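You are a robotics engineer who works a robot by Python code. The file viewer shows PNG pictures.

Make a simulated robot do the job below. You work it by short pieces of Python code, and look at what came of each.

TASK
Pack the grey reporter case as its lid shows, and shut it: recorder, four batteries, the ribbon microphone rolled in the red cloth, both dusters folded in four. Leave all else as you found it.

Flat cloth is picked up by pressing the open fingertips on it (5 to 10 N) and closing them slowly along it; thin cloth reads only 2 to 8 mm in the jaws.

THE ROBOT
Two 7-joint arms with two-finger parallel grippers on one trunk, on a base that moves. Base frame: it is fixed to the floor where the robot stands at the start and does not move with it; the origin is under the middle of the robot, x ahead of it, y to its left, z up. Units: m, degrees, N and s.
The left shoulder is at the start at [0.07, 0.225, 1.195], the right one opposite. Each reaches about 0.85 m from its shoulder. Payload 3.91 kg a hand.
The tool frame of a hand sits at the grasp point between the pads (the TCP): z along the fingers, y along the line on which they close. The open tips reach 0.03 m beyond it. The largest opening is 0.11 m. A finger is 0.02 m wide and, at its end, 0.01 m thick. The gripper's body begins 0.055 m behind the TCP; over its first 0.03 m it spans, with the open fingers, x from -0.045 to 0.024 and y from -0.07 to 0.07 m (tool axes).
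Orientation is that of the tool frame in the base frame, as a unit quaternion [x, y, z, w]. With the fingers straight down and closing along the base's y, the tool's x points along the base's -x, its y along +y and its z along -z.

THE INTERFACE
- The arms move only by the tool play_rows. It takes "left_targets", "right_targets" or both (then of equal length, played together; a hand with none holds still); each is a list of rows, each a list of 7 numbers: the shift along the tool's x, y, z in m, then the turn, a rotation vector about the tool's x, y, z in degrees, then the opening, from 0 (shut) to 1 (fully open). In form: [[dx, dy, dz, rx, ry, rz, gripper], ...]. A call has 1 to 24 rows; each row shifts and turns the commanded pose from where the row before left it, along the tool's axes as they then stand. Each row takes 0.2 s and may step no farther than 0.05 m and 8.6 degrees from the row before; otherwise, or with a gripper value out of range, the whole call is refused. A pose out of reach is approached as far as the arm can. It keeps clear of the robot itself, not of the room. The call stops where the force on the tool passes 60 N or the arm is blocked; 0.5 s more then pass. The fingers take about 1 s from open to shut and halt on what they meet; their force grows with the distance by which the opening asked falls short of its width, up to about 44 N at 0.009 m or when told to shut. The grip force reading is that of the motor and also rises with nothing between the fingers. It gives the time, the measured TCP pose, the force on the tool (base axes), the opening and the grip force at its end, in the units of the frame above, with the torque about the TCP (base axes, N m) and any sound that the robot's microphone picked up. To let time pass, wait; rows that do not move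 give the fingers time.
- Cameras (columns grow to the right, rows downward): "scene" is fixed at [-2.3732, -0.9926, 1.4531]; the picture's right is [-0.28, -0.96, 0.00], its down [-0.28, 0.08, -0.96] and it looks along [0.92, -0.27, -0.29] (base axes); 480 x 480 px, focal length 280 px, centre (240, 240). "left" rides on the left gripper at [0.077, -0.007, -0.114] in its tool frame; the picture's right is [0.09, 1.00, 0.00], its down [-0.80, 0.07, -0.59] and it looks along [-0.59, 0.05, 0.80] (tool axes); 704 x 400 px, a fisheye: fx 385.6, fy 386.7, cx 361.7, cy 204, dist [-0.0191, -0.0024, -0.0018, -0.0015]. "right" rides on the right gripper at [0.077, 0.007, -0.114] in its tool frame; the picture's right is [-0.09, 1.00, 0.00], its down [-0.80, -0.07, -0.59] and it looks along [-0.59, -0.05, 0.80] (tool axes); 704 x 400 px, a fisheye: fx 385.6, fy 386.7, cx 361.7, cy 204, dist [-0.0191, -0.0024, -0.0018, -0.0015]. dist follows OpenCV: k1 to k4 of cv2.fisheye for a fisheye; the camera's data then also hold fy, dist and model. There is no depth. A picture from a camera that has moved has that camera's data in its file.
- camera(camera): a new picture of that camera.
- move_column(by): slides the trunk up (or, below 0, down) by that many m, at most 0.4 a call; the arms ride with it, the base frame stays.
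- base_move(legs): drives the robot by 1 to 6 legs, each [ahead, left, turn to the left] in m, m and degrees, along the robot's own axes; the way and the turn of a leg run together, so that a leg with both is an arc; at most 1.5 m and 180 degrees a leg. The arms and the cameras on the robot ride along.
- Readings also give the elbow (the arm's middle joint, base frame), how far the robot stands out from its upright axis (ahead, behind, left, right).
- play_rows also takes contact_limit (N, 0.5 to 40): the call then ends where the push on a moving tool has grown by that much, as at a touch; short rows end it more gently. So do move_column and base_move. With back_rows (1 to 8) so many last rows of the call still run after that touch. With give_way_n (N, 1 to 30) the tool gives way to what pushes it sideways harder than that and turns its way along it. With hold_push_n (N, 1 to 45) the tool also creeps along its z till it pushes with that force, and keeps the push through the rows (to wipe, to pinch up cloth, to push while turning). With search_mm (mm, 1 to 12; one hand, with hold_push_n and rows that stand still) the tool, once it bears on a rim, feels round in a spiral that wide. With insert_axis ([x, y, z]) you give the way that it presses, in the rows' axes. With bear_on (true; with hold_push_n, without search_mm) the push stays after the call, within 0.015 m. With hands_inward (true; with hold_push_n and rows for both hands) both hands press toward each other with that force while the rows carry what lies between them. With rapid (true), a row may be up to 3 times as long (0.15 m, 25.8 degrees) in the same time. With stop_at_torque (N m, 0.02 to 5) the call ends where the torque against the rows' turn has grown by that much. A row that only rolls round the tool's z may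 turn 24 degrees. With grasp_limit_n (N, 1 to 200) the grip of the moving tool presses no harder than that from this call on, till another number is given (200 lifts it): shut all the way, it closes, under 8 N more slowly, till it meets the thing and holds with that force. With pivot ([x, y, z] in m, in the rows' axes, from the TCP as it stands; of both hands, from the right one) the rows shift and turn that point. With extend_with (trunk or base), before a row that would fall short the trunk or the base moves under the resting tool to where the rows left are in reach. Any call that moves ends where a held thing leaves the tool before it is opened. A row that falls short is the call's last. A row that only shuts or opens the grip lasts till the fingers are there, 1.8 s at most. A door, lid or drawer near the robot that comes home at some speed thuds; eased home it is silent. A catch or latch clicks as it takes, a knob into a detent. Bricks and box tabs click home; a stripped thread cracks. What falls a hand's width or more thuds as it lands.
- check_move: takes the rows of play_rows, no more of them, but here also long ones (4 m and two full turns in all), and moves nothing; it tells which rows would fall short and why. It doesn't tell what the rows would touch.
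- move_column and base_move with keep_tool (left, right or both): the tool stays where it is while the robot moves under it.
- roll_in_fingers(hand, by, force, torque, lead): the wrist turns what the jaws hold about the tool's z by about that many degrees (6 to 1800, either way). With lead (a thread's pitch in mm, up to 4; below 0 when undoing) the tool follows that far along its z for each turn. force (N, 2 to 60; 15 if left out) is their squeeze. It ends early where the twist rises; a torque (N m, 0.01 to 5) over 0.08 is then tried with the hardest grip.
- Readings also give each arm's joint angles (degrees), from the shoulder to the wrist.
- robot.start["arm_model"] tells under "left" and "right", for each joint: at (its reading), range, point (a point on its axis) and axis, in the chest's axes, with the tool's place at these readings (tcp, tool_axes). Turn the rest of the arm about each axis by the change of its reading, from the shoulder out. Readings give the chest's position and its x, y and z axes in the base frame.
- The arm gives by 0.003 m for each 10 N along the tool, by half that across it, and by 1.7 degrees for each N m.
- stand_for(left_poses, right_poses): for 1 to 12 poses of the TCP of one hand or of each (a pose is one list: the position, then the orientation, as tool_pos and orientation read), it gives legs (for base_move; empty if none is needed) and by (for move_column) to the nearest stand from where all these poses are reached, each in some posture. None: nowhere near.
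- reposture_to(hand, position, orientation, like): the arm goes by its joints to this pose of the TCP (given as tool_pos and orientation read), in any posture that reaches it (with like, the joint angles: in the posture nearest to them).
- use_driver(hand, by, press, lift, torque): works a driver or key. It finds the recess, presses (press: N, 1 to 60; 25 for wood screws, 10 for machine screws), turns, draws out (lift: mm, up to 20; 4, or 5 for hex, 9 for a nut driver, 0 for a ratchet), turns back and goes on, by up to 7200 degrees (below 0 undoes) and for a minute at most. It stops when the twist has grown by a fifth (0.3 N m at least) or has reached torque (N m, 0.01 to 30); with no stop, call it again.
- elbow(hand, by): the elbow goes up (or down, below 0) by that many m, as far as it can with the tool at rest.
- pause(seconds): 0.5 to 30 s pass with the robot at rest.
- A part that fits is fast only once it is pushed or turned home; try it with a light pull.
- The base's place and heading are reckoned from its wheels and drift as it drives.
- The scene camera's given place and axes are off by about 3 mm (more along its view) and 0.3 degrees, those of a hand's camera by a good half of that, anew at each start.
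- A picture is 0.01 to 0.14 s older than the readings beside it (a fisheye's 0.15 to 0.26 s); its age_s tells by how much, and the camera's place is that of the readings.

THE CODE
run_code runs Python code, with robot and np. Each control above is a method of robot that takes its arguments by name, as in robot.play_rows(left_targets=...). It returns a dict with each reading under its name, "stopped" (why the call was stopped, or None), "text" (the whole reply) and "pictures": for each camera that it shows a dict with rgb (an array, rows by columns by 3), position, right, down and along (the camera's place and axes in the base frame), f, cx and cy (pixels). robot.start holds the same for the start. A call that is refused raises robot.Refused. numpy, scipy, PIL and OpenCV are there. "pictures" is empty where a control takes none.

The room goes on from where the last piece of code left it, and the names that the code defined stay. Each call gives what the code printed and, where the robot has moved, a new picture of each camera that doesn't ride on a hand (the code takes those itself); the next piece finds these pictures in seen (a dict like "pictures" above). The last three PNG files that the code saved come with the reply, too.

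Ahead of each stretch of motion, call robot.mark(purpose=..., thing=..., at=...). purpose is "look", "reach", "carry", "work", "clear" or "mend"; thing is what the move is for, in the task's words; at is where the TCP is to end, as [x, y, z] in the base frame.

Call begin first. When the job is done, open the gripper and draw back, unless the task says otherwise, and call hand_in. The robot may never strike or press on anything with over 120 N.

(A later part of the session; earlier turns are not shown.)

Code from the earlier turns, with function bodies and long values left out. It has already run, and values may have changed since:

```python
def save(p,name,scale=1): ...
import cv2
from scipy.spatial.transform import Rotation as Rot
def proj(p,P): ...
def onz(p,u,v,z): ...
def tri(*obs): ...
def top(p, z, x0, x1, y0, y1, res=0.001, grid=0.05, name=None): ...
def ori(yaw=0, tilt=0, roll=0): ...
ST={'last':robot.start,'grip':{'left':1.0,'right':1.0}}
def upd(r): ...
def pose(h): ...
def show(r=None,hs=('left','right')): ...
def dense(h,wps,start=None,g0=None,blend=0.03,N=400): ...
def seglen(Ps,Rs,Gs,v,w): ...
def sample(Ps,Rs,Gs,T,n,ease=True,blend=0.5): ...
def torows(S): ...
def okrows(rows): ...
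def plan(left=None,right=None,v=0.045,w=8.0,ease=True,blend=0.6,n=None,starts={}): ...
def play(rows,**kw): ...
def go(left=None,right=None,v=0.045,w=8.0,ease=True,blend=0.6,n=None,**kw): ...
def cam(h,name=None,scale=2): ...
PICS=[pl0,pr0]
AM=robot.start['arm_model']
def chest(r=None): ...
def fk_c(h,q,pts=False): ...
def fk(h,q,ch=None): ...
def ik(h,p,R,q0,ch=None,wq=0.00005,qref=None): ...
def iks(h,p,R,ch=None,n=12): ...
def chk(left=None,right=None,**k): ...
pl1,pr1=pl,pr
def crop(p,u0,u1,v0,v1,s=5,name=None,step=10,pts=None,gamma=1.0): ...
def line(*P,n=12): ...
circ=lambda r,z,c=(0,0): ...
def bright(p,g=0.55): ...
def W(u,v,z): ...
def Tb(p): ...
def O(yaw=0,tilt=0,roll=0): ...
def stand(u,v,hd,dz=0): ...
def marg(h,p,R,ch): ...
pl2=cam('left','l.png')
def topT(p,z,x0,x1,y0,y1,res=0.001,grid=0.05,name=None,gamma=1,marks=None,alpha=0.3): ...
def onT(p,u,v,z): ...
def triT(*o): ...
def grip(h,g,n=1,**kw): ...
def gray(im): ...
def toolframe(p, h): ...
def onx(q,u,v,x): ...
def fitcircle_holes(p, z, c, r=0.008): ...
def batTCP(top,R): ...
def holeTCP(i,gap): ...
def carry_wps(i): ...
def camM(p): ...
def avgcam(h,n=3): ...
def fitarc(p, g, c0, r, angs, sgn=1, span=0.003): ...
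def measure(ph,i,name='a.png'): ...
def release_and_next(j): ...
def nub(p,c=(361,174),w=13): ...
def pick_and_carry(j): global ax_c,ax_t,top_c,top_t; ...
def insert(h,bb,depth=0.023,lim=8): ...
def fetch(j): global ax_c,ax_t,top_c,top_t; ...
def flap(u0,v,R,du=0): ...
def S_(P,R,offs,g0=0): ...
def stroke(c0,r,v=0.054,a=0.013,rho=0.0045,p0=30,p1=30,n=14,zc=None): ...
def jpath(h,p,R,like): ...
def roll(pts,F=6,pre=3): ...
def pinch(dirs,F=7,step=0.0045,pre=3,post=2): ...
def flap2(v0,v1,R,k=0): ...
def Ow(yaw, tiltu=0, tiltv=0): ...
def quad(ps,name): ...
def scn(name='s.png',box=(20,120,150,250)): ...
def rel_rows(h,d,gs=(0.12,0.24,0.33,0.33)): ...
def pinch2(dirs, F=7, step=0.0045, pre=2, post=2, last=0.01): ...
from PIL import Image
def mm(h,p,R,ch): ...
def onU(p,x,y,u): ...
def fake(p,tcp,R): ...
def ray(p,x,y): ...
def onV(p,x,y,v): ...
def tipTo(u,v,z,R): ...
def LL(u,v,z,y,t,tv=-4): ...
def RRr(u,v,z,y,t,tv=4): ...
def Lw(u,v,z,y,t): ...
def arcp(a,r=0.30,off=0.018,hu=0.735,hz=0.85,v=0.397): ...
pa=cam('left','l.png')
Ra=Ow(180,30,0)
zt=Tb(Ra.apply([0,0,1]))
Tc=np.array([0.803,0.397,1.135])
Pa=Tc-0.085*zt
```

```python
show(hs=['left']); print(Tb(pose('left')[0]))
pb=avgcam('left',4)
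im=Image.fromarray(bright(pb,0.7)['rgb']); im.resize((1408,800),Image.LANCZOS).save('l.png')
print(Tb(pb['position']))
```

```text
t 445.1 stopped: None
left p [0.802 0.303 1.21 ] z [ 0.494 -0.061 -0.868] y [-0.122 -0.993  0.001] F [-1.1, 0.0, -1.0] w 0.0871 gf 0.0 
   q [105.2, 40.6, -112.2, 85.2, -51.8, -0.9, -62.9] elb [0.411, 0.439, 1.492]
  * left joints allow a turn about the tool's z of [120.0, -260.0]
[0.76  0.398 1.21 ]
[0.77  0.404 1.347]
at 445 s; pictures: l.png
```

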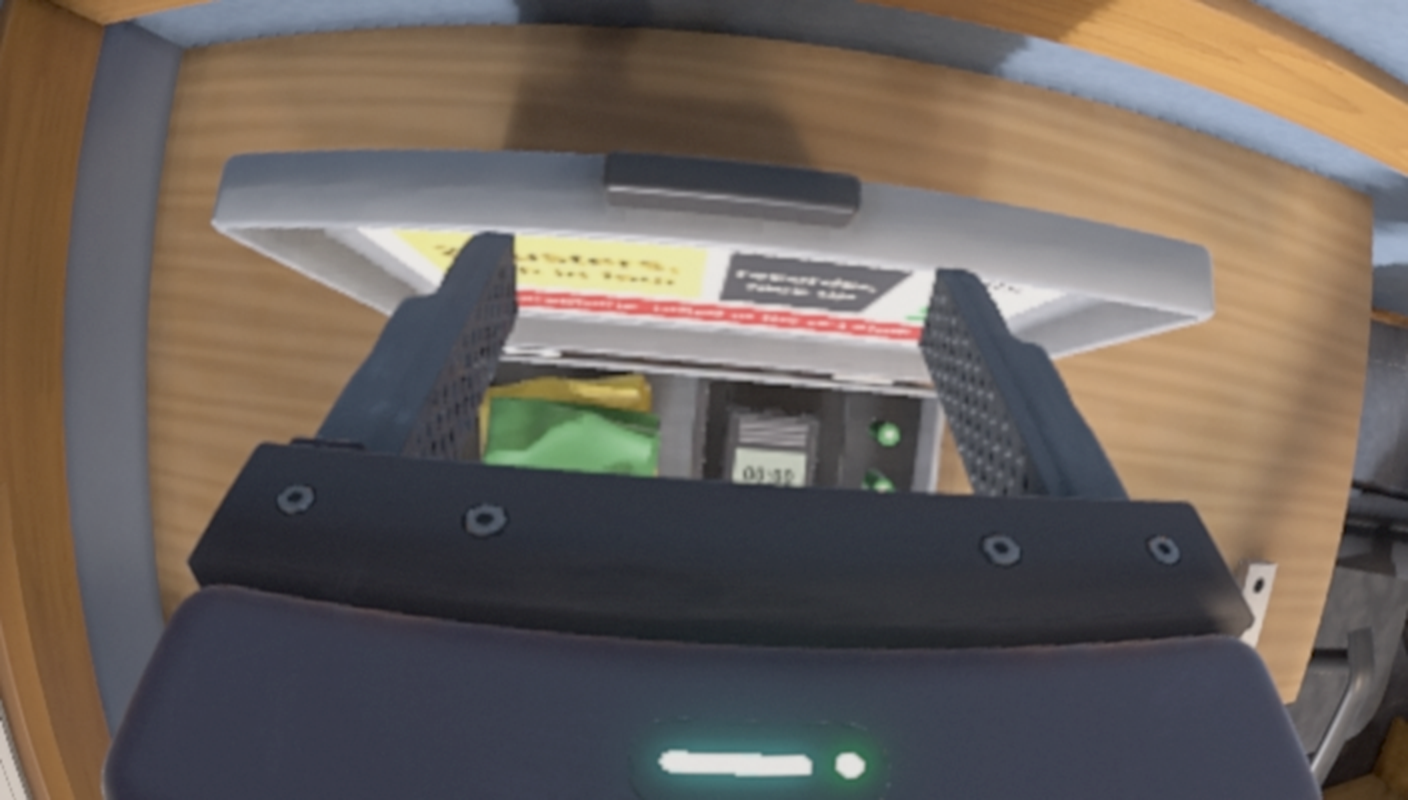

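```python
def crop(p,x0,x1,y0,y1,s,name,g=0.6):
    a=bright(p,g)['rgb'][y0:y1,x0:x1]
    im=cv2.resize(a,None,fx=s,fy=s,interpolation=cv2.INTER_CUBIC)
    for x in range((x0//10+1)*10,x1,10):
        X=int((x-x0+0.5)*s); cv2.line(im,(X,0),(X,8),(255,255,0),1); cv2.putText(im,str(x),(X-12,22),0,0.4,(255,255,0),1)
    for y in range((y0//10+1)*10,y1,10):
        Y=int((y-y0+0.5)*s); cv2.line(im,(0,Y),(8,Y),(255,255,0),1); cv2.putText(im,str(y),(10,Y+4),0,0.4,(255,255,0),1)
    Image.fromarray(im).save(name)
crop(pb,290,445,60,130,8,'a.png'); crop(pl2,0,60,80,140,12,'b.png',0.5); crop(pr1,660,704,300,345,14,'c.png')
```

```text
at 445 s; pictures: a.png, b.png, c.png
```

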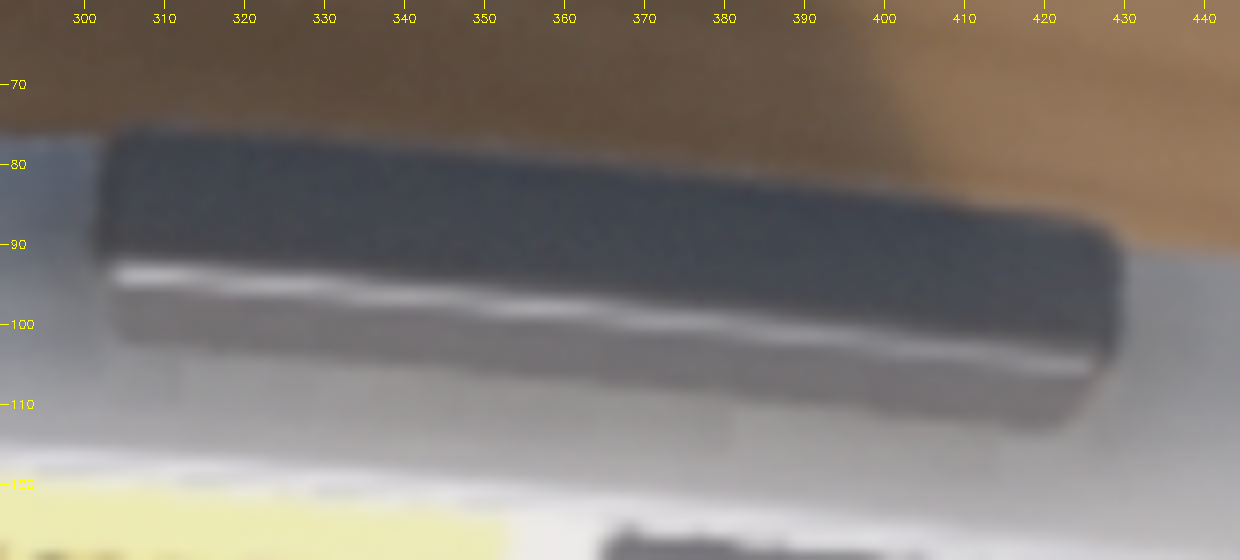

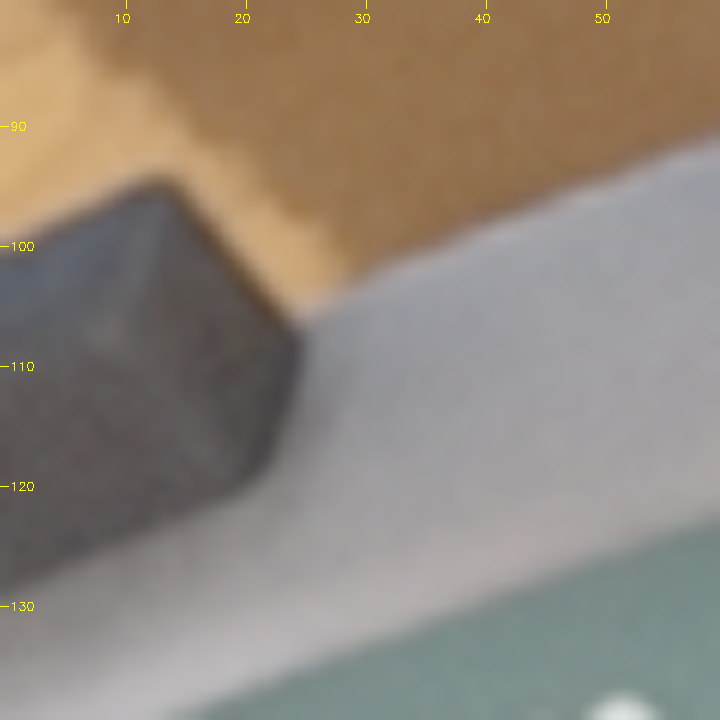

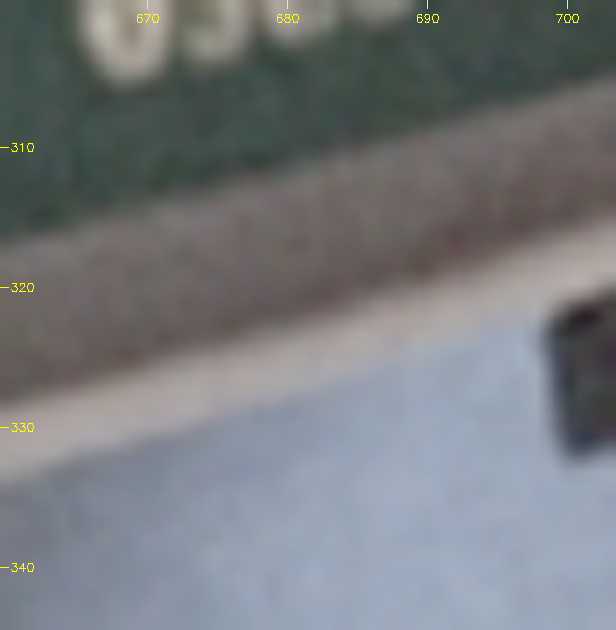

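```python
print('top back right',triT((pb,429,87),(pl2,13,94)))
print('top front right',triT((pb,429,105),(pl2,9,107)))
print('bottom front right',triT((pb,422,114),(pl2,21,120)))
print('lid rim corner right',triT((pb,606,159),(pl2,206,87)) )
for z in (1.135,1.14,1.145,1.15):
    print(z,[onT(pb,x,y,z).round(4) for x,y in ((302,75),(301,93),(430,87),(429,105))])
for z in (1.12,1.125,1.13):
    print(z,'rim',[onT(pb,x,y,z).round(4) for x,y in ((106,112),(360,122),(607,159))],'tab foot',[onT(pb,x,y,z).round(4) for x,y in ((304,102),(422,114))])
crop(pb,240,480,160,215,6,'a.png',0.9)
crop(pl1,230,480,40,110,6,'b.png',1.0)
crop(pa,470,600,0,40,8,'c.png',0.8)
```

```text
top back right (array([0.809, 0.364, 1.146]), [0.0035, 0.0035])
top front right (array([0.799, 0.363, 1.147]), [0.0036, 0.0036])
bottom front right (array([0.796, 0.364, 1.132]), [0.0029, 0.0029])
lid rim corner right (array([0.785, 0.23 , 1.127]), [0.0038, 0.0038])
1.135 [array([0.815, 0.431, 1.135]), array([0.805, 0.431, 1.135]), array([0.814, 0.359, 1.135]), array([0.804, 0.359, 1.135])]
1.14 [array([0.814, 0.43 , 1.14 ]), array([0.804, 0.43 , 1.14 ]), array([0.813, 0.36 , 1.14 ]), array([0.803, 0.36 , 1.14 ])]
1.145 [array([0.813, 0.43 , 1.145]), array([0.803, 0.429, 1.145]), array([0.812, 0.361, 1.145]), array([0.802, 0.361, 1.145])]
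1.15 [array([0.812, 0.429, 1.15 ]), array([0.802, 0.429, 1.15 ]), array([0.811, 0.362, 1.15 ]), array([0.802, 0.362, 1.15 ])]
1.12 rim [array([0.794, 0.57 , 1.12 ]), array([0.792, 0.397, 1.12 ]), array([0.789, 0.22 , 1.12 ])] tab foot [array([0.802, 0.43 , 1.12 ]), array([0.8 , 0.36, 1.12])]
1.125 rim [array([0.794, 0.566, 1.125]), array([0.792, 0.397, 1.125]), array([0.788, 0.224, 1.125])] tab foot [array([0.801, 0.43 , 1.125]), array([0.8  , 0.361, 1.125])]
1.13 rim [array([0.793, 0.562, 1.13 ]), array([0.791, 0.397, 1.13 ]), array([0.788, 0.228, 1.13 ])] tab foot [array([0.8  , 0.429, 1.13 ]), array([0.799, 0.362, 1.13 ])]
at 445 s; pictures: a.png, b.png, c.png
```

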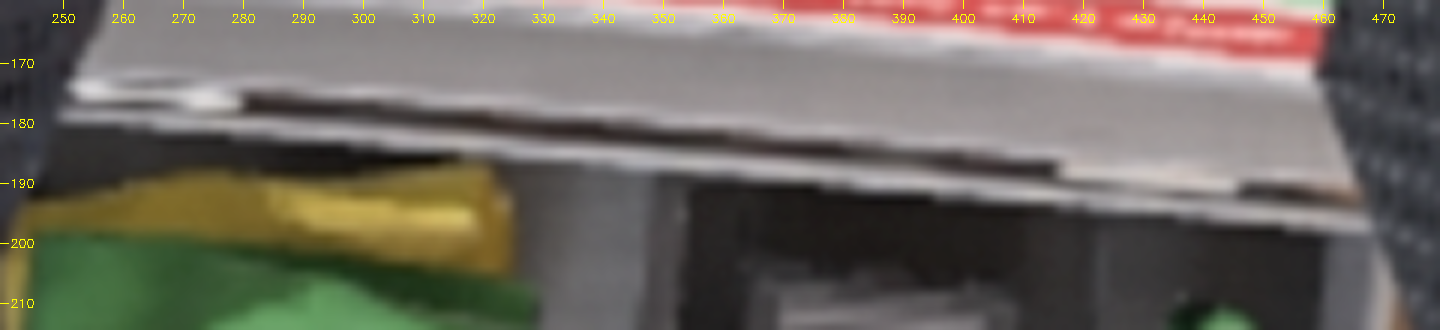

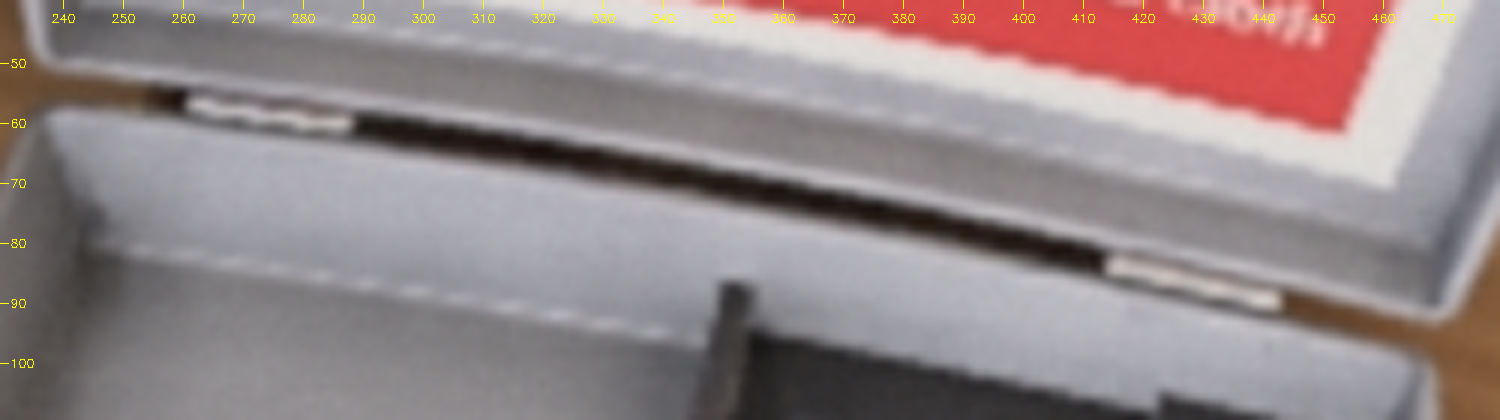

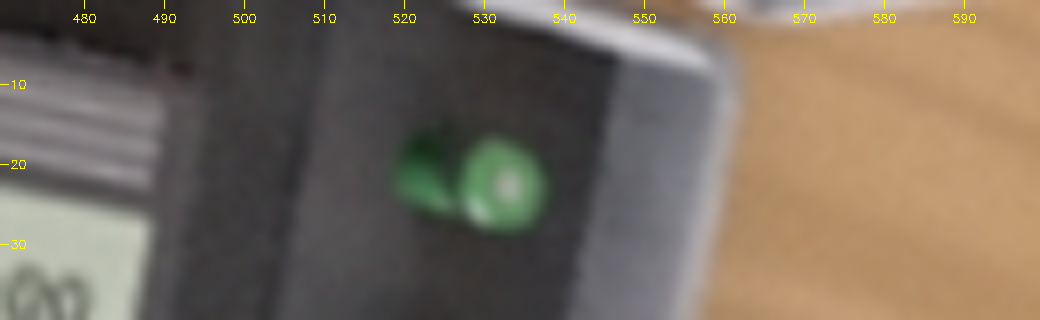

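```python
print('hinge L',triT((pb,265,175.5),(pl1,274.5,58.5)),onT(pb,265,175.5,0.85))
print('hinge R',triT((pb,431,189.5),(pl1,428.5,86.5)),onT(pb,431,189.5,0.85))
print('case front rim',[onT(pa,x,y,0.848).round(3) for x,y in ((286,171),(400,180),(514,190))])
print(AM['left']['range'])
q=np.array(ST['last']['left']['joints']) if 'left' in ST['last'] and isinstance(ST['last']['left'],dict) and 'joints' in ST['last']['left'] else None
print(list(ST['last'].keys()))
```

```text
hinge L (array([0.74 , 0.51 , 0.845]), [0.0024, 0.0024]) [0.741 0.507 0.85 ]
hinge R (array([0.738, 0.289, 0.847]), [0.0016, 0.0016]) [0.739 0.288 0.85 ]
case front rim [array([0.463, 0.565, 0.848]), array([0.461, 0.408, 0.848]), array([0.461, 0.234, 0.848])]
[[-66.0, 170.0], [-23.0, 147.0], [-147.0, 147.0], [2.0, 144.0], [-84.0, 84.0], [-115.0, 115.0], [-172.0, 172.0]]
['stopped', 'text', 'time', 'left_tool_pos', 'left_orientation', 'left_contact_force', 'left_torque', 'left_gripper_width', 'left_finger_force', 'left_joint angles', 'left_elbow', 'right_tool_pos', 'right_orientation', 'right_contact_force', 'right_torque', 'right_gripper_width', 'right_finger_force', 'right_joint angles', 'right_elbow', "left joints allow a turn about the tool's z of", 'trunk travel left (down, up)', 'robot x, y, heading', 'stands out', 'chest position', 'chest axes', 'pictures']
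at 445 s; pictures: none, as the robot has not moved
```

```python
HU,HZ,TV=0.740,0.848,0.3955
def lidpose(a,t,r=0.294,off=0.015,d=0.024):
    R=Ow(180,t,0); z=Tb(R.apply([0,0,1])); 
    return arcp(a,r,off,HU,HZ,TV)-d*z,R
q0=np.array(ST['last']['left_joint angles'])
for t0,t1 in ((15,65),(20,60),(15,70),(28,50)):
    q=q0.copy(); print('tilt',t0,t1)
    for a in np.linspace(100.5,0,7):
        t=t0+(t1-t0)*(100.5-a)/100.5
        P,R=lidpose(a,t); q,e,m=ik('left',W(*P),R,q)
        print('  ',round(a),P.round(3),q.round(0),round(e,4),round(m))
    wp=[]
    for a in np.linspace(100.5,0,12):
        t=t0+(t1-t0)*(100.5-a)/100.5
        P,R=lidpose(a,t); wp.append((W(*P),R,0.8))
    try: chk(wp)
    except Exception as ex: print(ex)
```

```text
tilt 15 65
   100 [0.802 0.396 1.158] [  96.   17. -112.   47.  -64.   14.  -74.] 0.0 20
   84 [0.713 0.396 1.164] [  95.   44. -102.   88.  -60.   -6.  -66.] 0.0 24
   67 [0.626 0.396 1.145] [ 76.  66. -86. 113. -54. -21. -71.] 0.0 30
   50 [0.548 0.396 1.102] [ 42.  83. -71. 126. -26. -28. -90.] 0.0 18
   34 [0.485 0.396 1.039] [  12.   87.  -70.  125.   15.  -22. -113.] 0.0 19
   17 [0.443 0.396 0.96 ] [   0.   75.  -76.  109.   38.   -8. -124.] 0.0 35
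   0 [0.424 0.396 0.873] [  -5.   56.  -74.   82.   48.    9. -123.] 0.0 36
CHECK: every row is in reach
tilt 20 60
   100 [0.8   0.396 1.157] [  94.   24. -105.   57.  -61.    5.  -73.] 0.0 23
   84 [0.712 0.396 1.163] [ 91.  48. -98.  91. -58. -10. -68.] 0.0 26
   67 [0.626 0.396 1.145] [ 73.  67. -83. 114. -52. -23. -73.] 0.0 30
   50 [0.548 0.396 1.102] [ 41.  83. -69. 126. -26. -28. -90.] 0.0 18
   34 [0.486 0.396 1.039] [  13.   88.  -69.  125.   12.  -23. -112.] 0.0 19
   17 [0.444 0.396 0.961] [   2.   77.  -75.  111.   34.  -11. -123.] 0.0 33
   0 [0.425 0.396 0.875] [  -2.   60.  -77.   87.   44.    3. -123.] 0.0 40
CHECK: every row is in reach
tilt 15 70
   100 [0.802 0.396 1.158] [  96.   17. -112.   47.  -64.   14.  -74.] 0.0 20
   84 [0.713 0.396 1.164] [  94.   45. -101.   89.  -60.   -7.  -66.] 0.0 24
   67 [0.626 0.396 1.145] [ 73.  67. -84. 114. -52. -22. -73.] 0.0 30
   50 [0.547 0.396 1.101] [ 39.  85. -70. 127. -20. -27. -93.] 0.0 17
   34 [0.484 0.396 1.038] [  10.   86.  -71.  123.   21.  -19. -116.] 0.0 21
   17 [0.442 0.396 0.959] [  -2.   73.  -75.  106.   43.   -3. -125.] 0.0 38
   0 [0.423 0.396 0.871] [  -9.   52.  -69.   76.   51.   16. -123.] 0.0 33
CHECK: every row is in reach
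tilt 28 50
   100 [0.797 0.396 1.156] [ 88.  32. -96.  68. -56.  -6. -75.] 0.0 28
   84 [0.71  0.396 1.162] [ 84.  52. -91.  95. -55. -16. -71.] 0.0 29
   67 [0.625 0.396 1.144] [ 68.  68. -79. 115. -50. -24. -75.] 0.0 29
   50 [0.548 0.396 1.102] [ 40.  83. -67. 126. -29. -28. -88.] 0.0 18
   34 [0.487 0.396 1.04 ] [  15.   88.  -67.  126.    3.  -25. -107.] 0.0 18
   17 [0.445 0.396 0.964] [   4.   80.  -73.  114.   23.  -17. -120.] 0.0 30
   0 [0.428 0.396 0.878] [   3.   66.  -79.   95.   33.   -7. -122.] 0.0 49
CHECK: every row is in reach
at 445 s; pictures: scene
```

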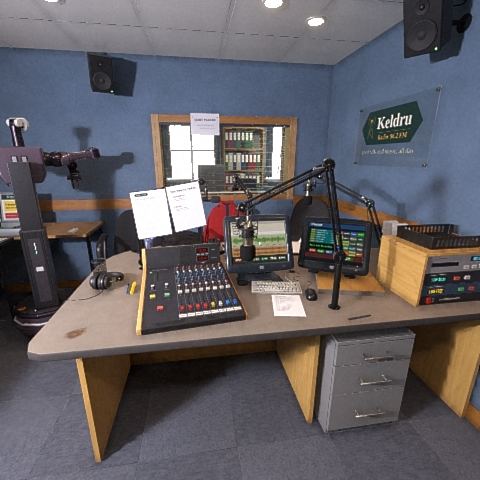

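```python
pr2=avgcam('right',3)
Image.fromarray(bright(pr2,0.6)['rgb']).resize((1408,800),Image.LANCZOS).save('r.png')
Image.fromarray(bright(pa,0.6)['rgb']).resize((1408,800),Image.LANCZOS).save('l.png')
sc=seen['scene']['rgb'] if 'scene' in seen else None
Image.fromarray(sc[100:350,0:130]).resize((520,1000),Image.LANCZOS).save('s.png')
print('table left edge',onT(pa,105,60,0.78),onT(pa,116,155,0.78))
for P in (W(0.07,0.61,1.43),W(0.18,0.396,0.99),W(0.424,0.396,0.873)): print(proj(seen['scene'],P))
```

```text
table left edge [0.612 0.885 0.78 ] [0.44  0.892 0.78 ]
[-88.552 159.887]
[-23.49  218.942]
[  0.684 226.213]
at 445 s; pictures: r.png, l.png, s.png
```

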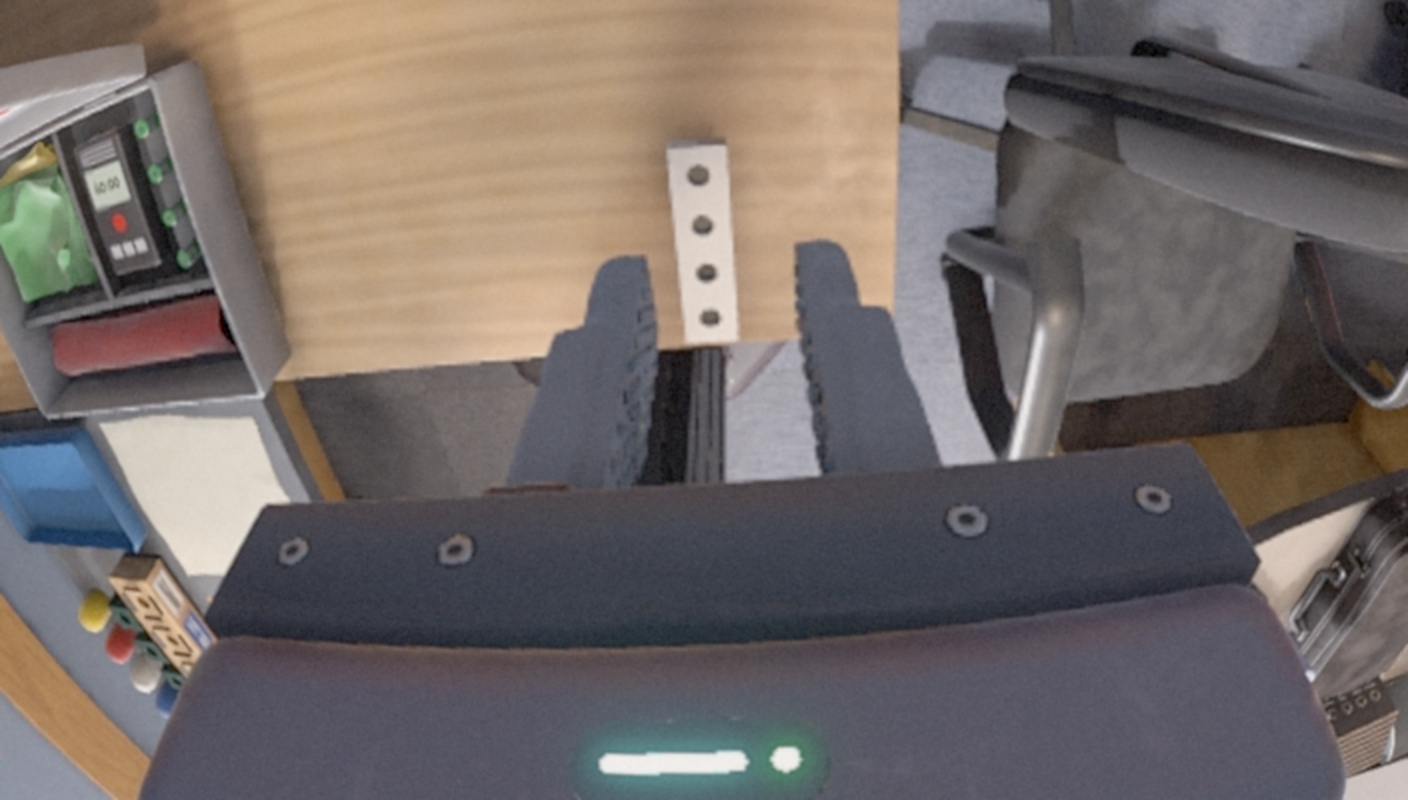

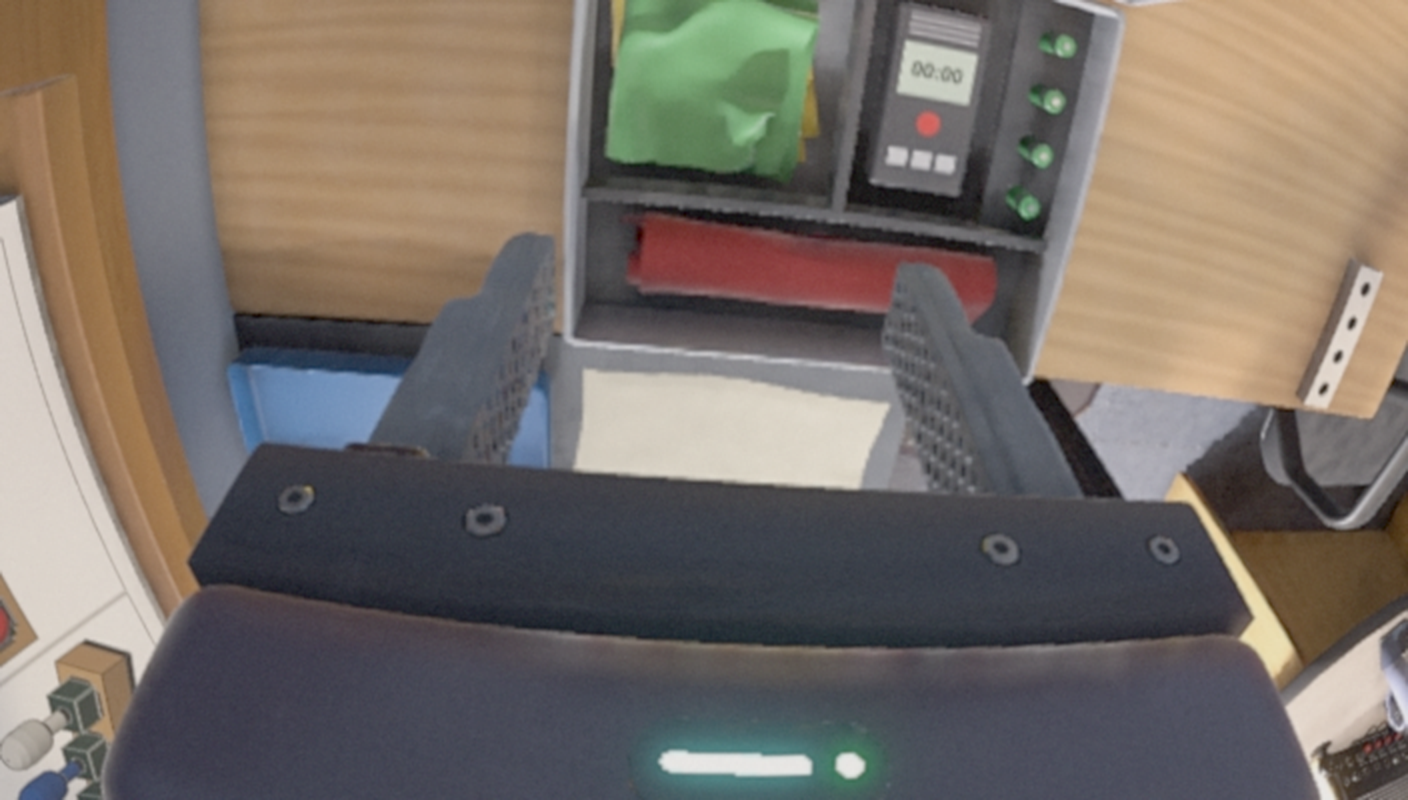

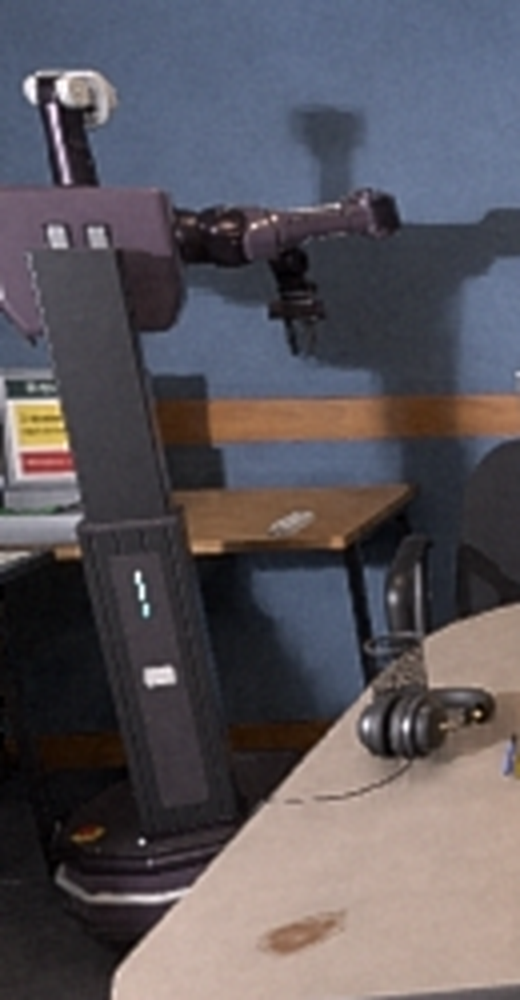

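```python
print('grey mic',triT((pa,15,372),(pr2,73,337)))
print('blue mic',triT((pa,32,392),(pr2,84,350)))
print('hinge end / case corner right', triT((pa,561,7),(pr2,77,39)), 'front right', triT((pa,514,191),(pr2,131,198)), 'front left', triT((pa,286,171),(pr2,24,208)))
```

```text
grey mic (array([0.548, 0.372, 1.203]), [0.222, 0.222])
blue mic (array([0.224, 0.692, 1.07 ]), [0.2259, 0.2259])
hinge end / case corner right (array([0.735, 0.226, 0.84 ]), [0.0004, 0.0004]) front right (array([0.454, 0.229, 0.841]), [0.0011, 0.0011]) front left (array([0.456, 0.567, 0.837]), [0.0004, 0.0004])
at 445 s; pictures: none, as the robot has not moved
```

```python
for nm,p_,xy in (('L grey',pa,(15,372)),('L blue',pa,(32,392)),('L box',pa,(40,325)),('R yellow',pr2,(47,305)),('R grey',pr2,(73,337)),('R blue',pr2,(84,350)),('R box foot',pr2,(78,280)),('R bin',pr2,(15,270))):
    print(nm,[onT(p_,*xy,z).round(2) for z in (1.1,1.0,0.9,0.75)])
print(len(PICS))
# earlier pictures that look toward the side table
tgt=W(0.05,0.7,0.9)
good=[]
for i,p_ in enumerate(PICS):
    try:
        xy=proj(p_,tgt)
        if 'dist' in p_ and 30<xy[0]<670 and 10<xy[1]<230 and np.dot(tgt-np.array(p_['position']),p_['along'])>0: good.append((i,xy.round(),Tb(p_['position']).round(2)))
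    except Exception as e: pass
print(good[:30])
```

```text
L grey [array([0.14, 1.11, 1.1 ]), array([-0.13,  1.4 ,  1.  ]), array([-0.4,  1.7,  0.9]), array([-0.81,  2.14,  0.75])]
L blue [array([0.06, 1.11, 1.1 ]), array([-0.24,  1.4 ,  1.  ]), array([-0.55,  1.7 ,  0.9 ]), array([-1.  ,  2.14,  0.75])]
L box [array([0.36, 0.87, 1.1 ]), array([0.19, 1.06, 1.  ]), array([0.02, 1.24, 0.9 ]), array([-0.23,  1.51,  0.75])]
R yellow [array([0.47, 0.23, 1.1 ]), array([0.34, 0.43, 1.  ]), array([0.21, 0.64, 0.9 ]), array([0.01, 0.94, 0.75])]
R grey [array([0.41, 0.23, 1.1 ]), array([0.25, 0.43, 1.  ]), array([0.08, 0.64, 0.9 ]), array([-0.17,  0.94,  0.75])]
R blue [array([0.38, 0.23, 1.1 ]), array([0.2 , 0.44, 1.  ]), array([0.02, 0.64, 0.9 ]), array([-0.25,  0.95,  0.75])]
R box foot [array([0.52, 0.13, 1.1 ]), array([0.42, 0.28, 1.  ]), array([0.31, 0.43, 0.9 ]), array([0.15, 0.66, 0.75])]
R bin [array([0.53, 0.25, 1.1 ]), array([0.43, 0.46, 1.  ]), array([0.33, 0.67, 0.9 ]), array([0.17, 0.99, 0.75])]
179
[]
at 445 s; pictures: none, as the robot has not moved
```

```python
def vis(tgt):
    out=[]
    for i,p_ in enumerate(PICS):
        if 'dist' not in p_: continue
        d=tgt-np.array(p_['position'])
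        if np.dot(d,p_['along'])<=0: continue
        xy=proj(p_,tgt)
        if 5<xy[0]<700 and 5<xy[1]<395 and (xy[1]<230 or xy[0]<70 or xy[0]>640): out.append((i,tuple(xy.round()),tuple(Tb(p_['position']).round(2))))
    return out
for P in ((0.15,0.62,1.2),(0.15,0.62,1.0),(0.05,0.6,1.0),(0.15,0.4,0.95)):
    o=vis(W(*P)); print(P,len(o),[ (a,[int(x) for x in b]) for a,b,c in o][:25])
```

```text
(0.15, 0.62, 1.2) 2 [(155, [40, 385]), (156, [48, 363])]
(0.15, 0.62, 1.0) 2 [(155, [58, 276]), (156, [68, 273])]
(0.05, 0.6, 1.0) 1 [(76, [654, 395])]
(0.15, 0.4, 0.95) 1 [(76, [655, 334])]
at 445 s; pictures: none, as the robot has not moved
```

```python
c_,C_=chest()
q=q0.copy(); path=[]
for a in np.linspace(100.5,0,11):
    t=20+(62-20)*(100.5-a)/100.5
    P,R=lidpose(a,t); q,e,m=ik('left',W(*P),R,q)
    tcp,Rt,Pj,A=fk_c('left',q,True)
    el=c_+C_@Pj[3]; wr=c_+C_@Pj[5]; path.append((el,wr)); print(round(a),Tb(el).round(2),Tb(wr).round(2))
for nm,i in (('a.png',155),('b.png',76)):
    p_=PICS[i]; im=bright(p_,0.6)['rgb'].copy(); im=cv2.resize(im,None,fx=2,fy=2,interpolation=cv2.INTER_CUBIC)
    for el,wr in path:
        for P,col in ((el,(255,0,255)),(wr,(0,255,255))):
            if np.dot(P-np.array(p_['position']),p_['along'])>0:
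                xy=proj(p_,P)*2; cv2.drawMarker(im,(int(xy[0]),int(xy[1])),col,cv2.MARKER_CROSS,15,2)
    Image.fromarray(im).save(nm); print(Tb(p_['position']).round(2),Tb(p_['along']).round(2))
```

```text
100 [0.43 0.43 1.45] [0.74 0.4  1.34]
90 [0.37 0.48 1.44] [0.67 0.4  1.34]
80 [0.31 0.52 1.43] [0.6  0.4  1.33]
70 [0.25 0.53 1.4 ] [0.54 0.4  1.31]
60 [0.18 0.54 1.39] [0.48 0.4  1.28]
50 [0.13 0.53 1.4 ] [0.42 0.4  1.25]
40 [0.11 0.53 1.41] [0.37 0.4  1.2 ]
30 [0.11 0.52 1.4 ] [0.33 0.4  1.15]
20 [0.11 0.52 1.36] [0.3  0.4  1.09]
10 [0.11 0.5  1.31] [0.27 0.4  1.03]
0 [0.11 0.47 1.26] [0.26 0.4  0.96]
[0.7  0.14 1.18] [-0.85 -0.1  -0.52]
[ 0.61 -0.12  1.21] [ 0.05  0.59 -0.8 ]
at 445 s; pictures: a.png, b.png
```

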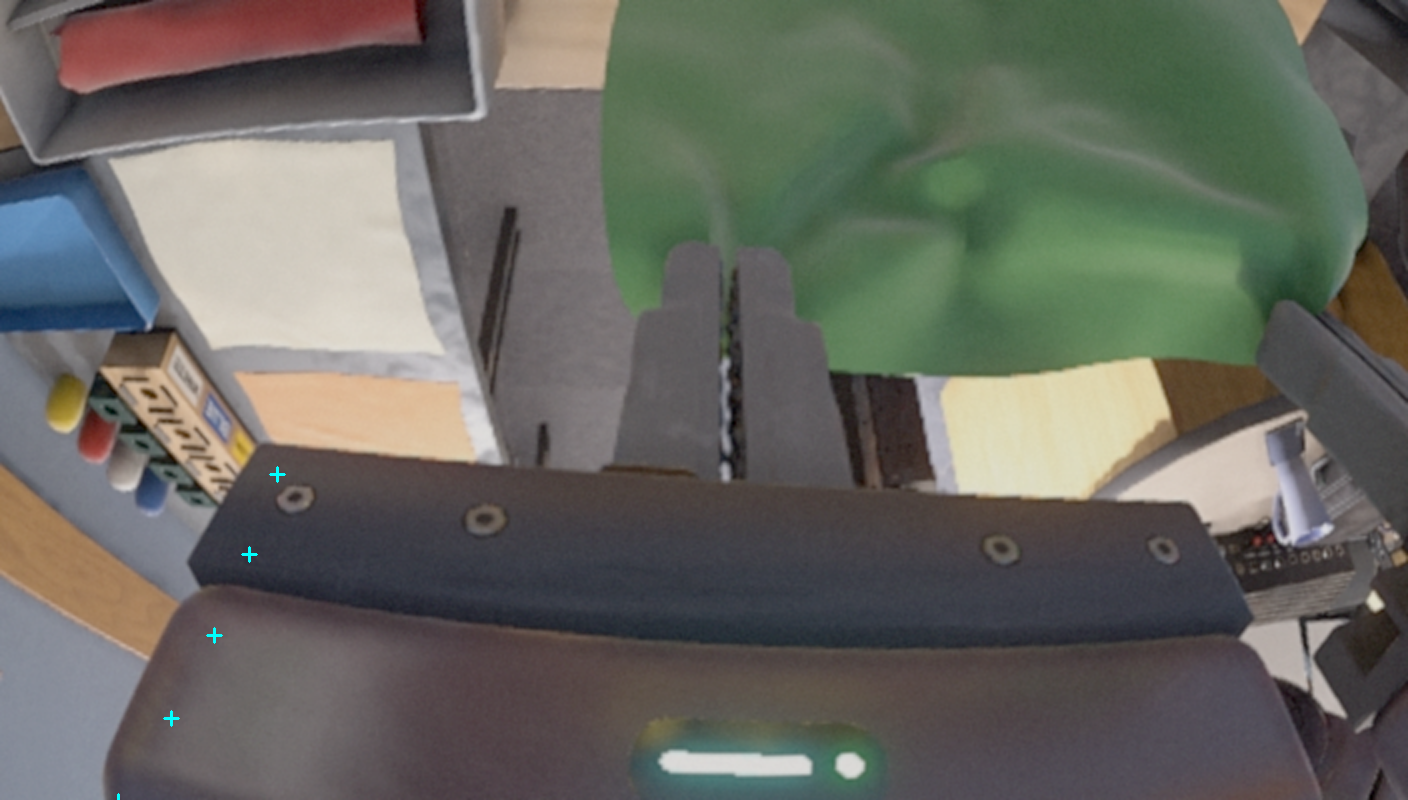

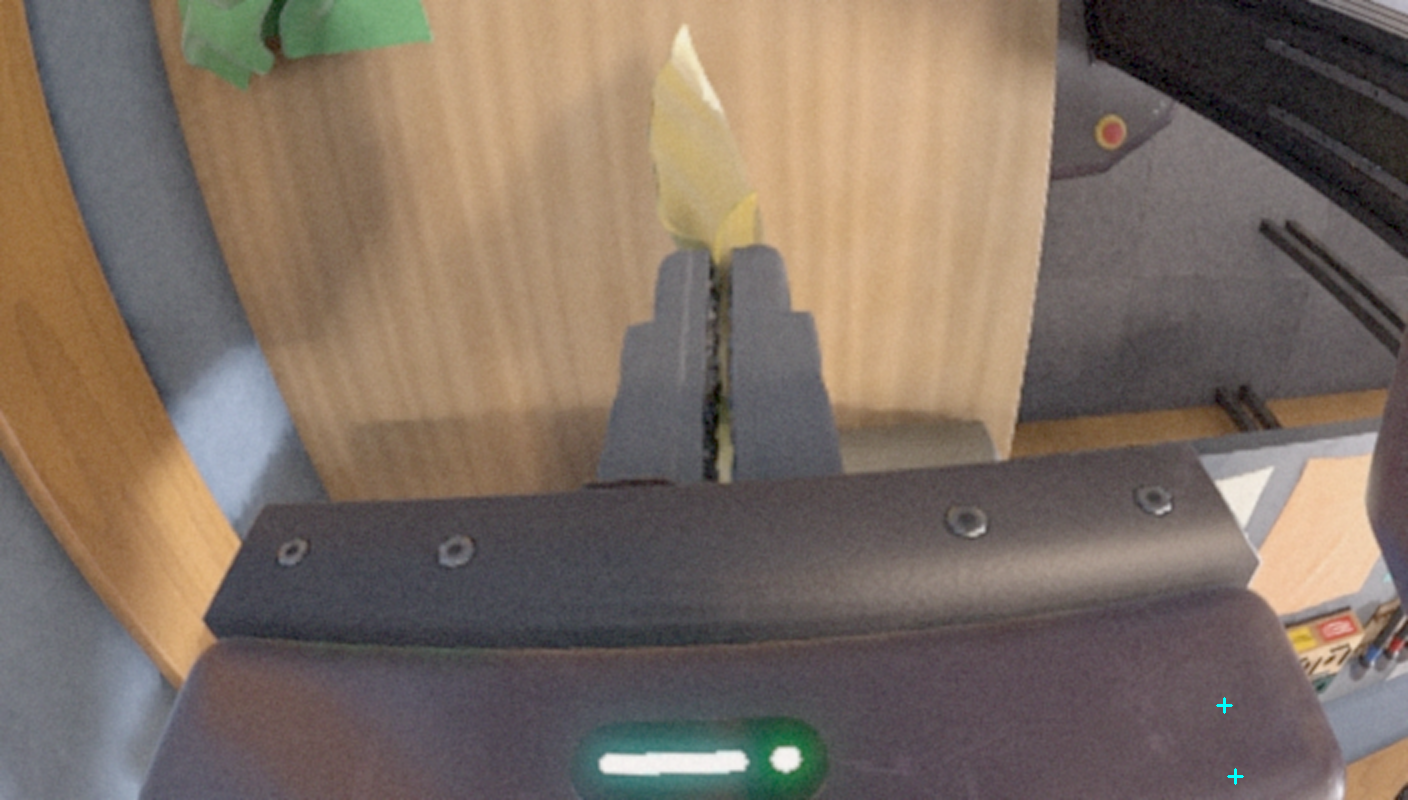

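```python
HU,HZ,TV=0.739,0.846,0.3955
A0=100.6
def tl(a): return 20+(62-20)*(A0-a)/A0
Pg,Rg=lidpose(A0,tl(A0),r=0.296,off=0.0145)
zg=Tb(Rg.apply([0,0,1])); print(Pg)
robot.mark(purpose='reach',thing='tab of the lid',at=[float(x) for x in W(*Pg)])
go(left=[(W(*(Pg-0.025*zg)),Rg,0.80),(W(*Pg),Rg,0.80)],v=0.014)
show(hs=['left']); print(Tb(pose('left')[0]))
pc=avgcam('left',3)
Image.fromarray(bright(pc,0.7)['rgb']).resize((1408,800),Image.LANCZOS).save('l.png')
```

```text
[0.799 0.396 1.157]
t 446.8 stopped: None
left p [0.841 0.297 1.159] z [ 0.343 -0.04  -0.939] y [-0.117 -0.993 -0.001] F [0.0, 0.5, 3.9] w 0.0871 gf 0.8 
   q [98.7, 24.1, -114.7, 60.8, -55.5, 9.8, -67.2] elb [0.472, 0.375, 1.471]
  * left joints allow a turn about the tool's z of [120.0, -270.0]
[0.8   0.396 1.159]
at 447 s; pictures: scene, l.png
```

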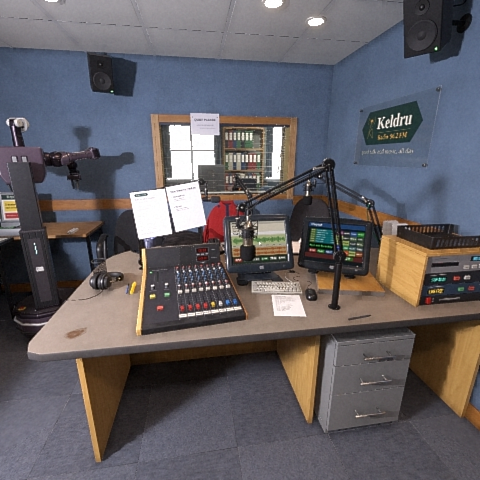

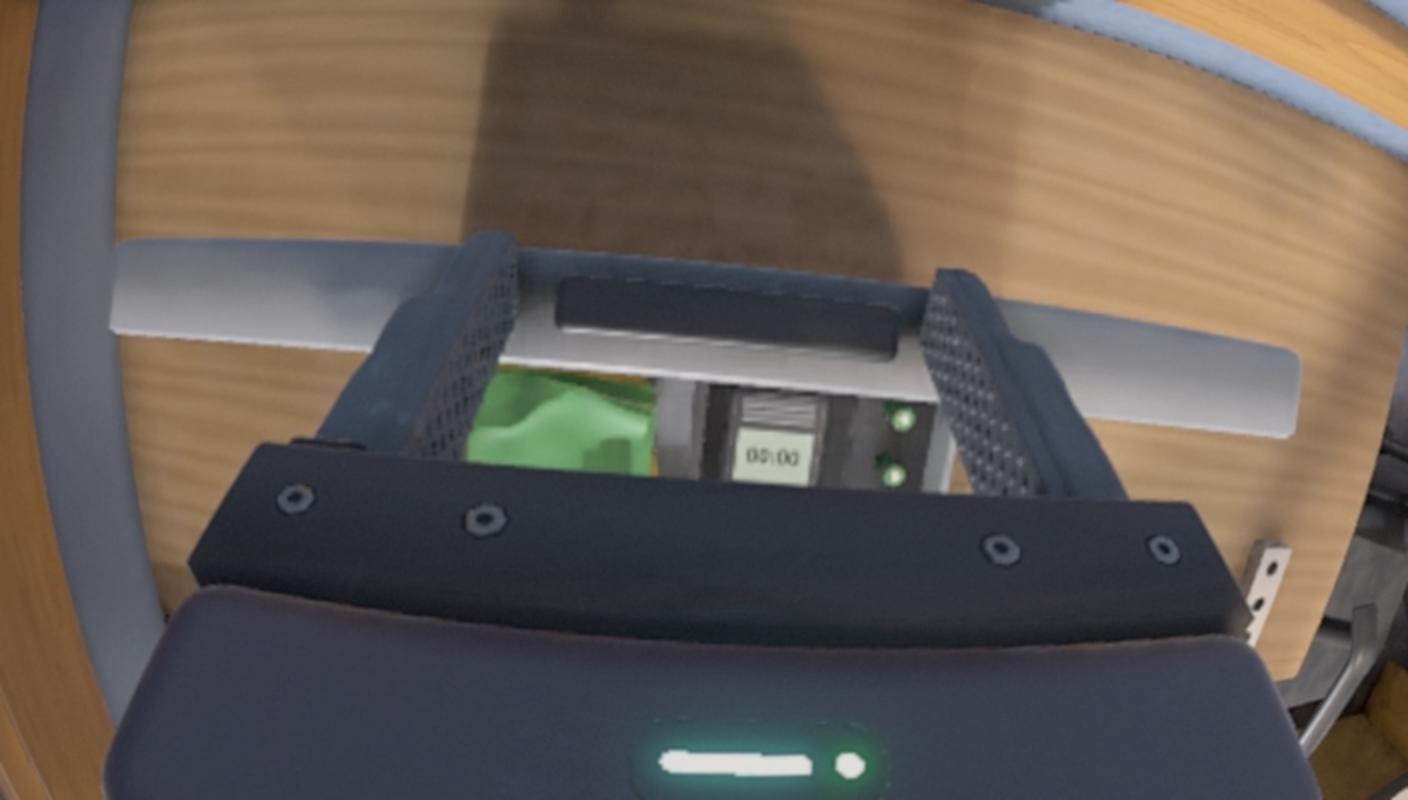

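```python
for a,b in (((106,112),(55,165)),((607,159),(648,218)),((301,93),(277,163)),((429,105),(448,179)),((302,75),(279,138)),((430,87),(450,153))):
    print(triT((pb,*a),(pc,*b)))
P,R=pose('left')[:2]; print(Tb(P).round(4), Tb(P+R.apply([0,0,0.03])).round(4), Tb(P+R.apply([-0.01,0,0.03])).round(4), Tb(P+R.apply([0.01,0,0.03])).round(4))
```

```text
(array([0.793, 0.566, 1.125]), [0.0005, 0.0005])
(array([0.789, 0.224, 1.125]), [0.0007, 0.0007])
(array([0.803, 0.429, 1.143]), [0.0006, 0.0006])
(array([0.803, 0.36 , 1.145]), [0.0007, 0.0007])
(array([0.813, 0.429, 1.142]), [0.001, 0.001])
(array([0.813, 0.36 , 1.143]), [0.0005, 0.0005])
[0.8   0.396 1.159] [0.81  0.396 1.13 ] [0.8   0.396 1.127] [0.819 0.396 1.134]
at 447 s; pictures: none, as the robot has not moved
```

```python
robot.mark(purpose='work',thing='lid of the reporter case',at=[float(x) for x in W(0.424,0.396,0.875)])
r=play({'left':[[0,0,-0.002,0,0,0,0.66],[0,0,0,0,0,0,0.0]]},grasp_limit_n=15)
show(hs=['left']); print(Tb(pose('left')[0]).round(4))
pd_=cam('left','l.png')
```

```text
t 448.5 stopped: None
left p [0.841 0.296 1.159] z [ 0.343 -0.038 -0.939] y [-0.119 -0.993 -0.003] F [-0.3, -2.1, 0.6] w 0.0701 gf 13.1 
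   q [98.9, 24.4, -114.7, 61.4, -55.6, 9.6, -67.2] elb [0.471, 0.376, 1.471]
  * left joints allow a turn about the tool's z of [120.0, -270.0]
[0.799 0.395 1.159]
at 449 s; pictures: scene, l.png
```

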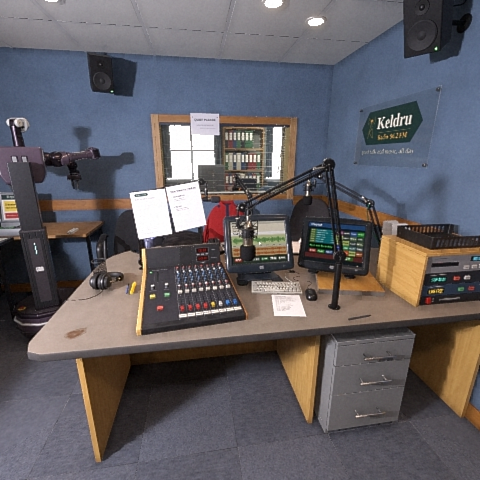

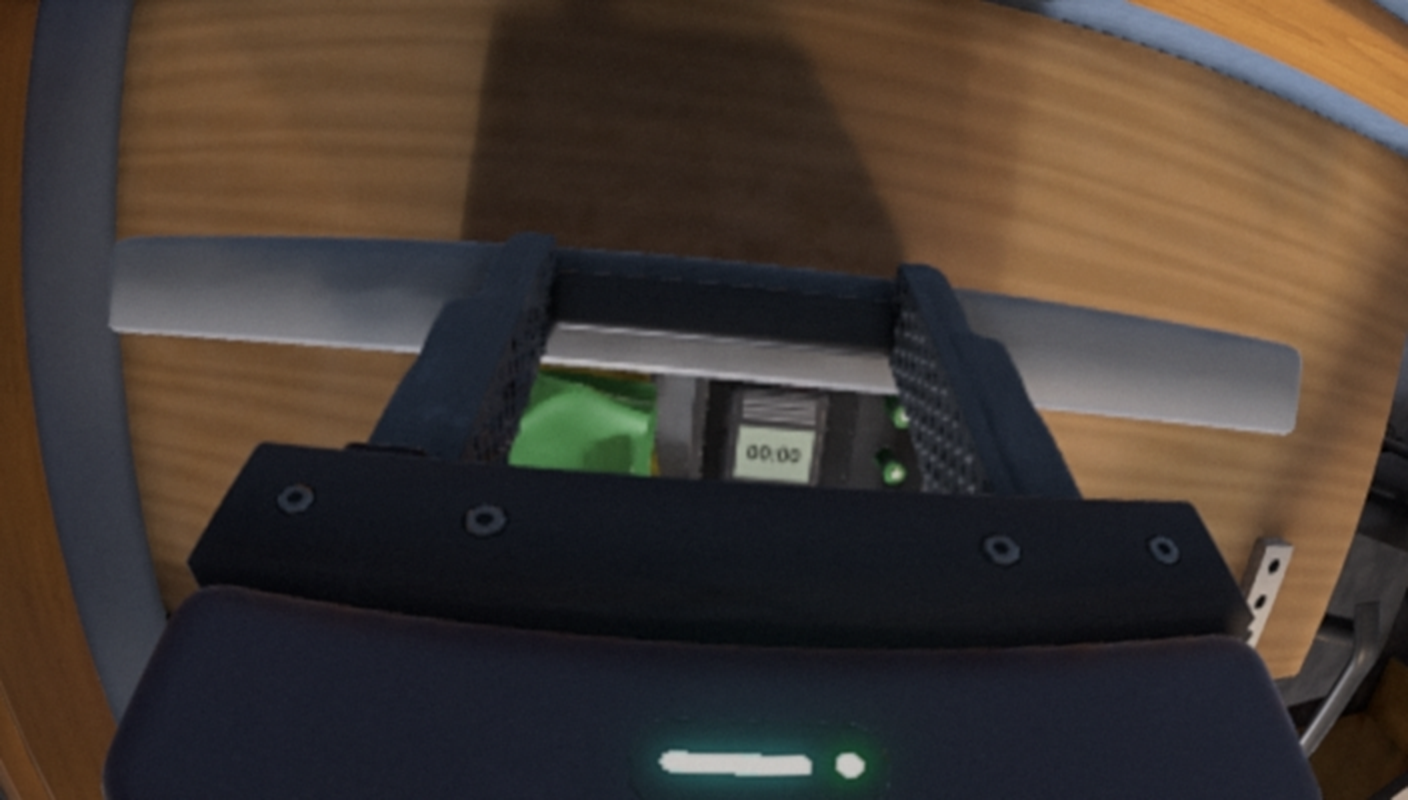

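```python
P0,R0=pose('left'); D=0.0235
piv=Tb(P0+R0.apply([0,0,D])); 
hax=np.array([0.011,1,0]); hax/=np.linalg.norm(hax); H0=np.array([HU,TV,HZ])
def arcpose(a):
    Rr=Rot.from_rotvec(-hax*np.radians(A0-a))
    pt=H0+Rr.apply(piv-H0)
    t=20+(66-20)*(A0-a)/A0
    R=Ow(180-0.6*(A0-a)/A0*0,t,0)
    return W(*pt)-R.apply([0,0,D]),R
print(piv,[Tb(arcpose(a)[0]).round(3) for a in (A0,50,0)])
n=24; s=np.arange(n+1)/n; aa=0.14; bb=0.25; vm=1/(1-aa/2-bb/2)
s=np.where(s<aa,vm*s**2/(2*aa),np.where(s>1-bb,1-vm*(1-s)**2/(2*bb),vm*(s-aa/2)))
angs=A0+(4-A0)*s
S=[(P0,R0,0.0)]+[(*arcpose(a),0.0) for a in angs[1:]]
rows=torows(S); print(np.abs(np.array(rows)).max(0).round(3))
ck=robot.check_move(left_targets=rows); print(ck['text'])
if 'short' not in ck['text']:
    r=play({'left':rows})
    show(hs=['left']); print(Tb(pose('left')[0]).round(4),Tb(arcpose(4)[0]).round(4))
    pe=cam('left','l.png'); pr3=cam('right','r.png')
```

```text
[0.807 0.395 1.137] [array([0.807, 0.394, 1.16 ]), array([0.548, 0.397, 1.105]), array([0.424, 0.398, 0.876])]
[  0.027   0.003   0.013  30.101   2.27  170.568   0.   ]
left hand would fall short: row 1, 7, 8, 14, 15, 16, 17, 18, 19, 20, 21, 22, 23, 24 (row 1: the arm would meet the robot's body; short by 0.0 m and 8.0 degrees; another posture of the arm reaches the last pose; with extend_with the robot looks for a place from which the rows are in reach)
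at 449 s; pictures: scene
```

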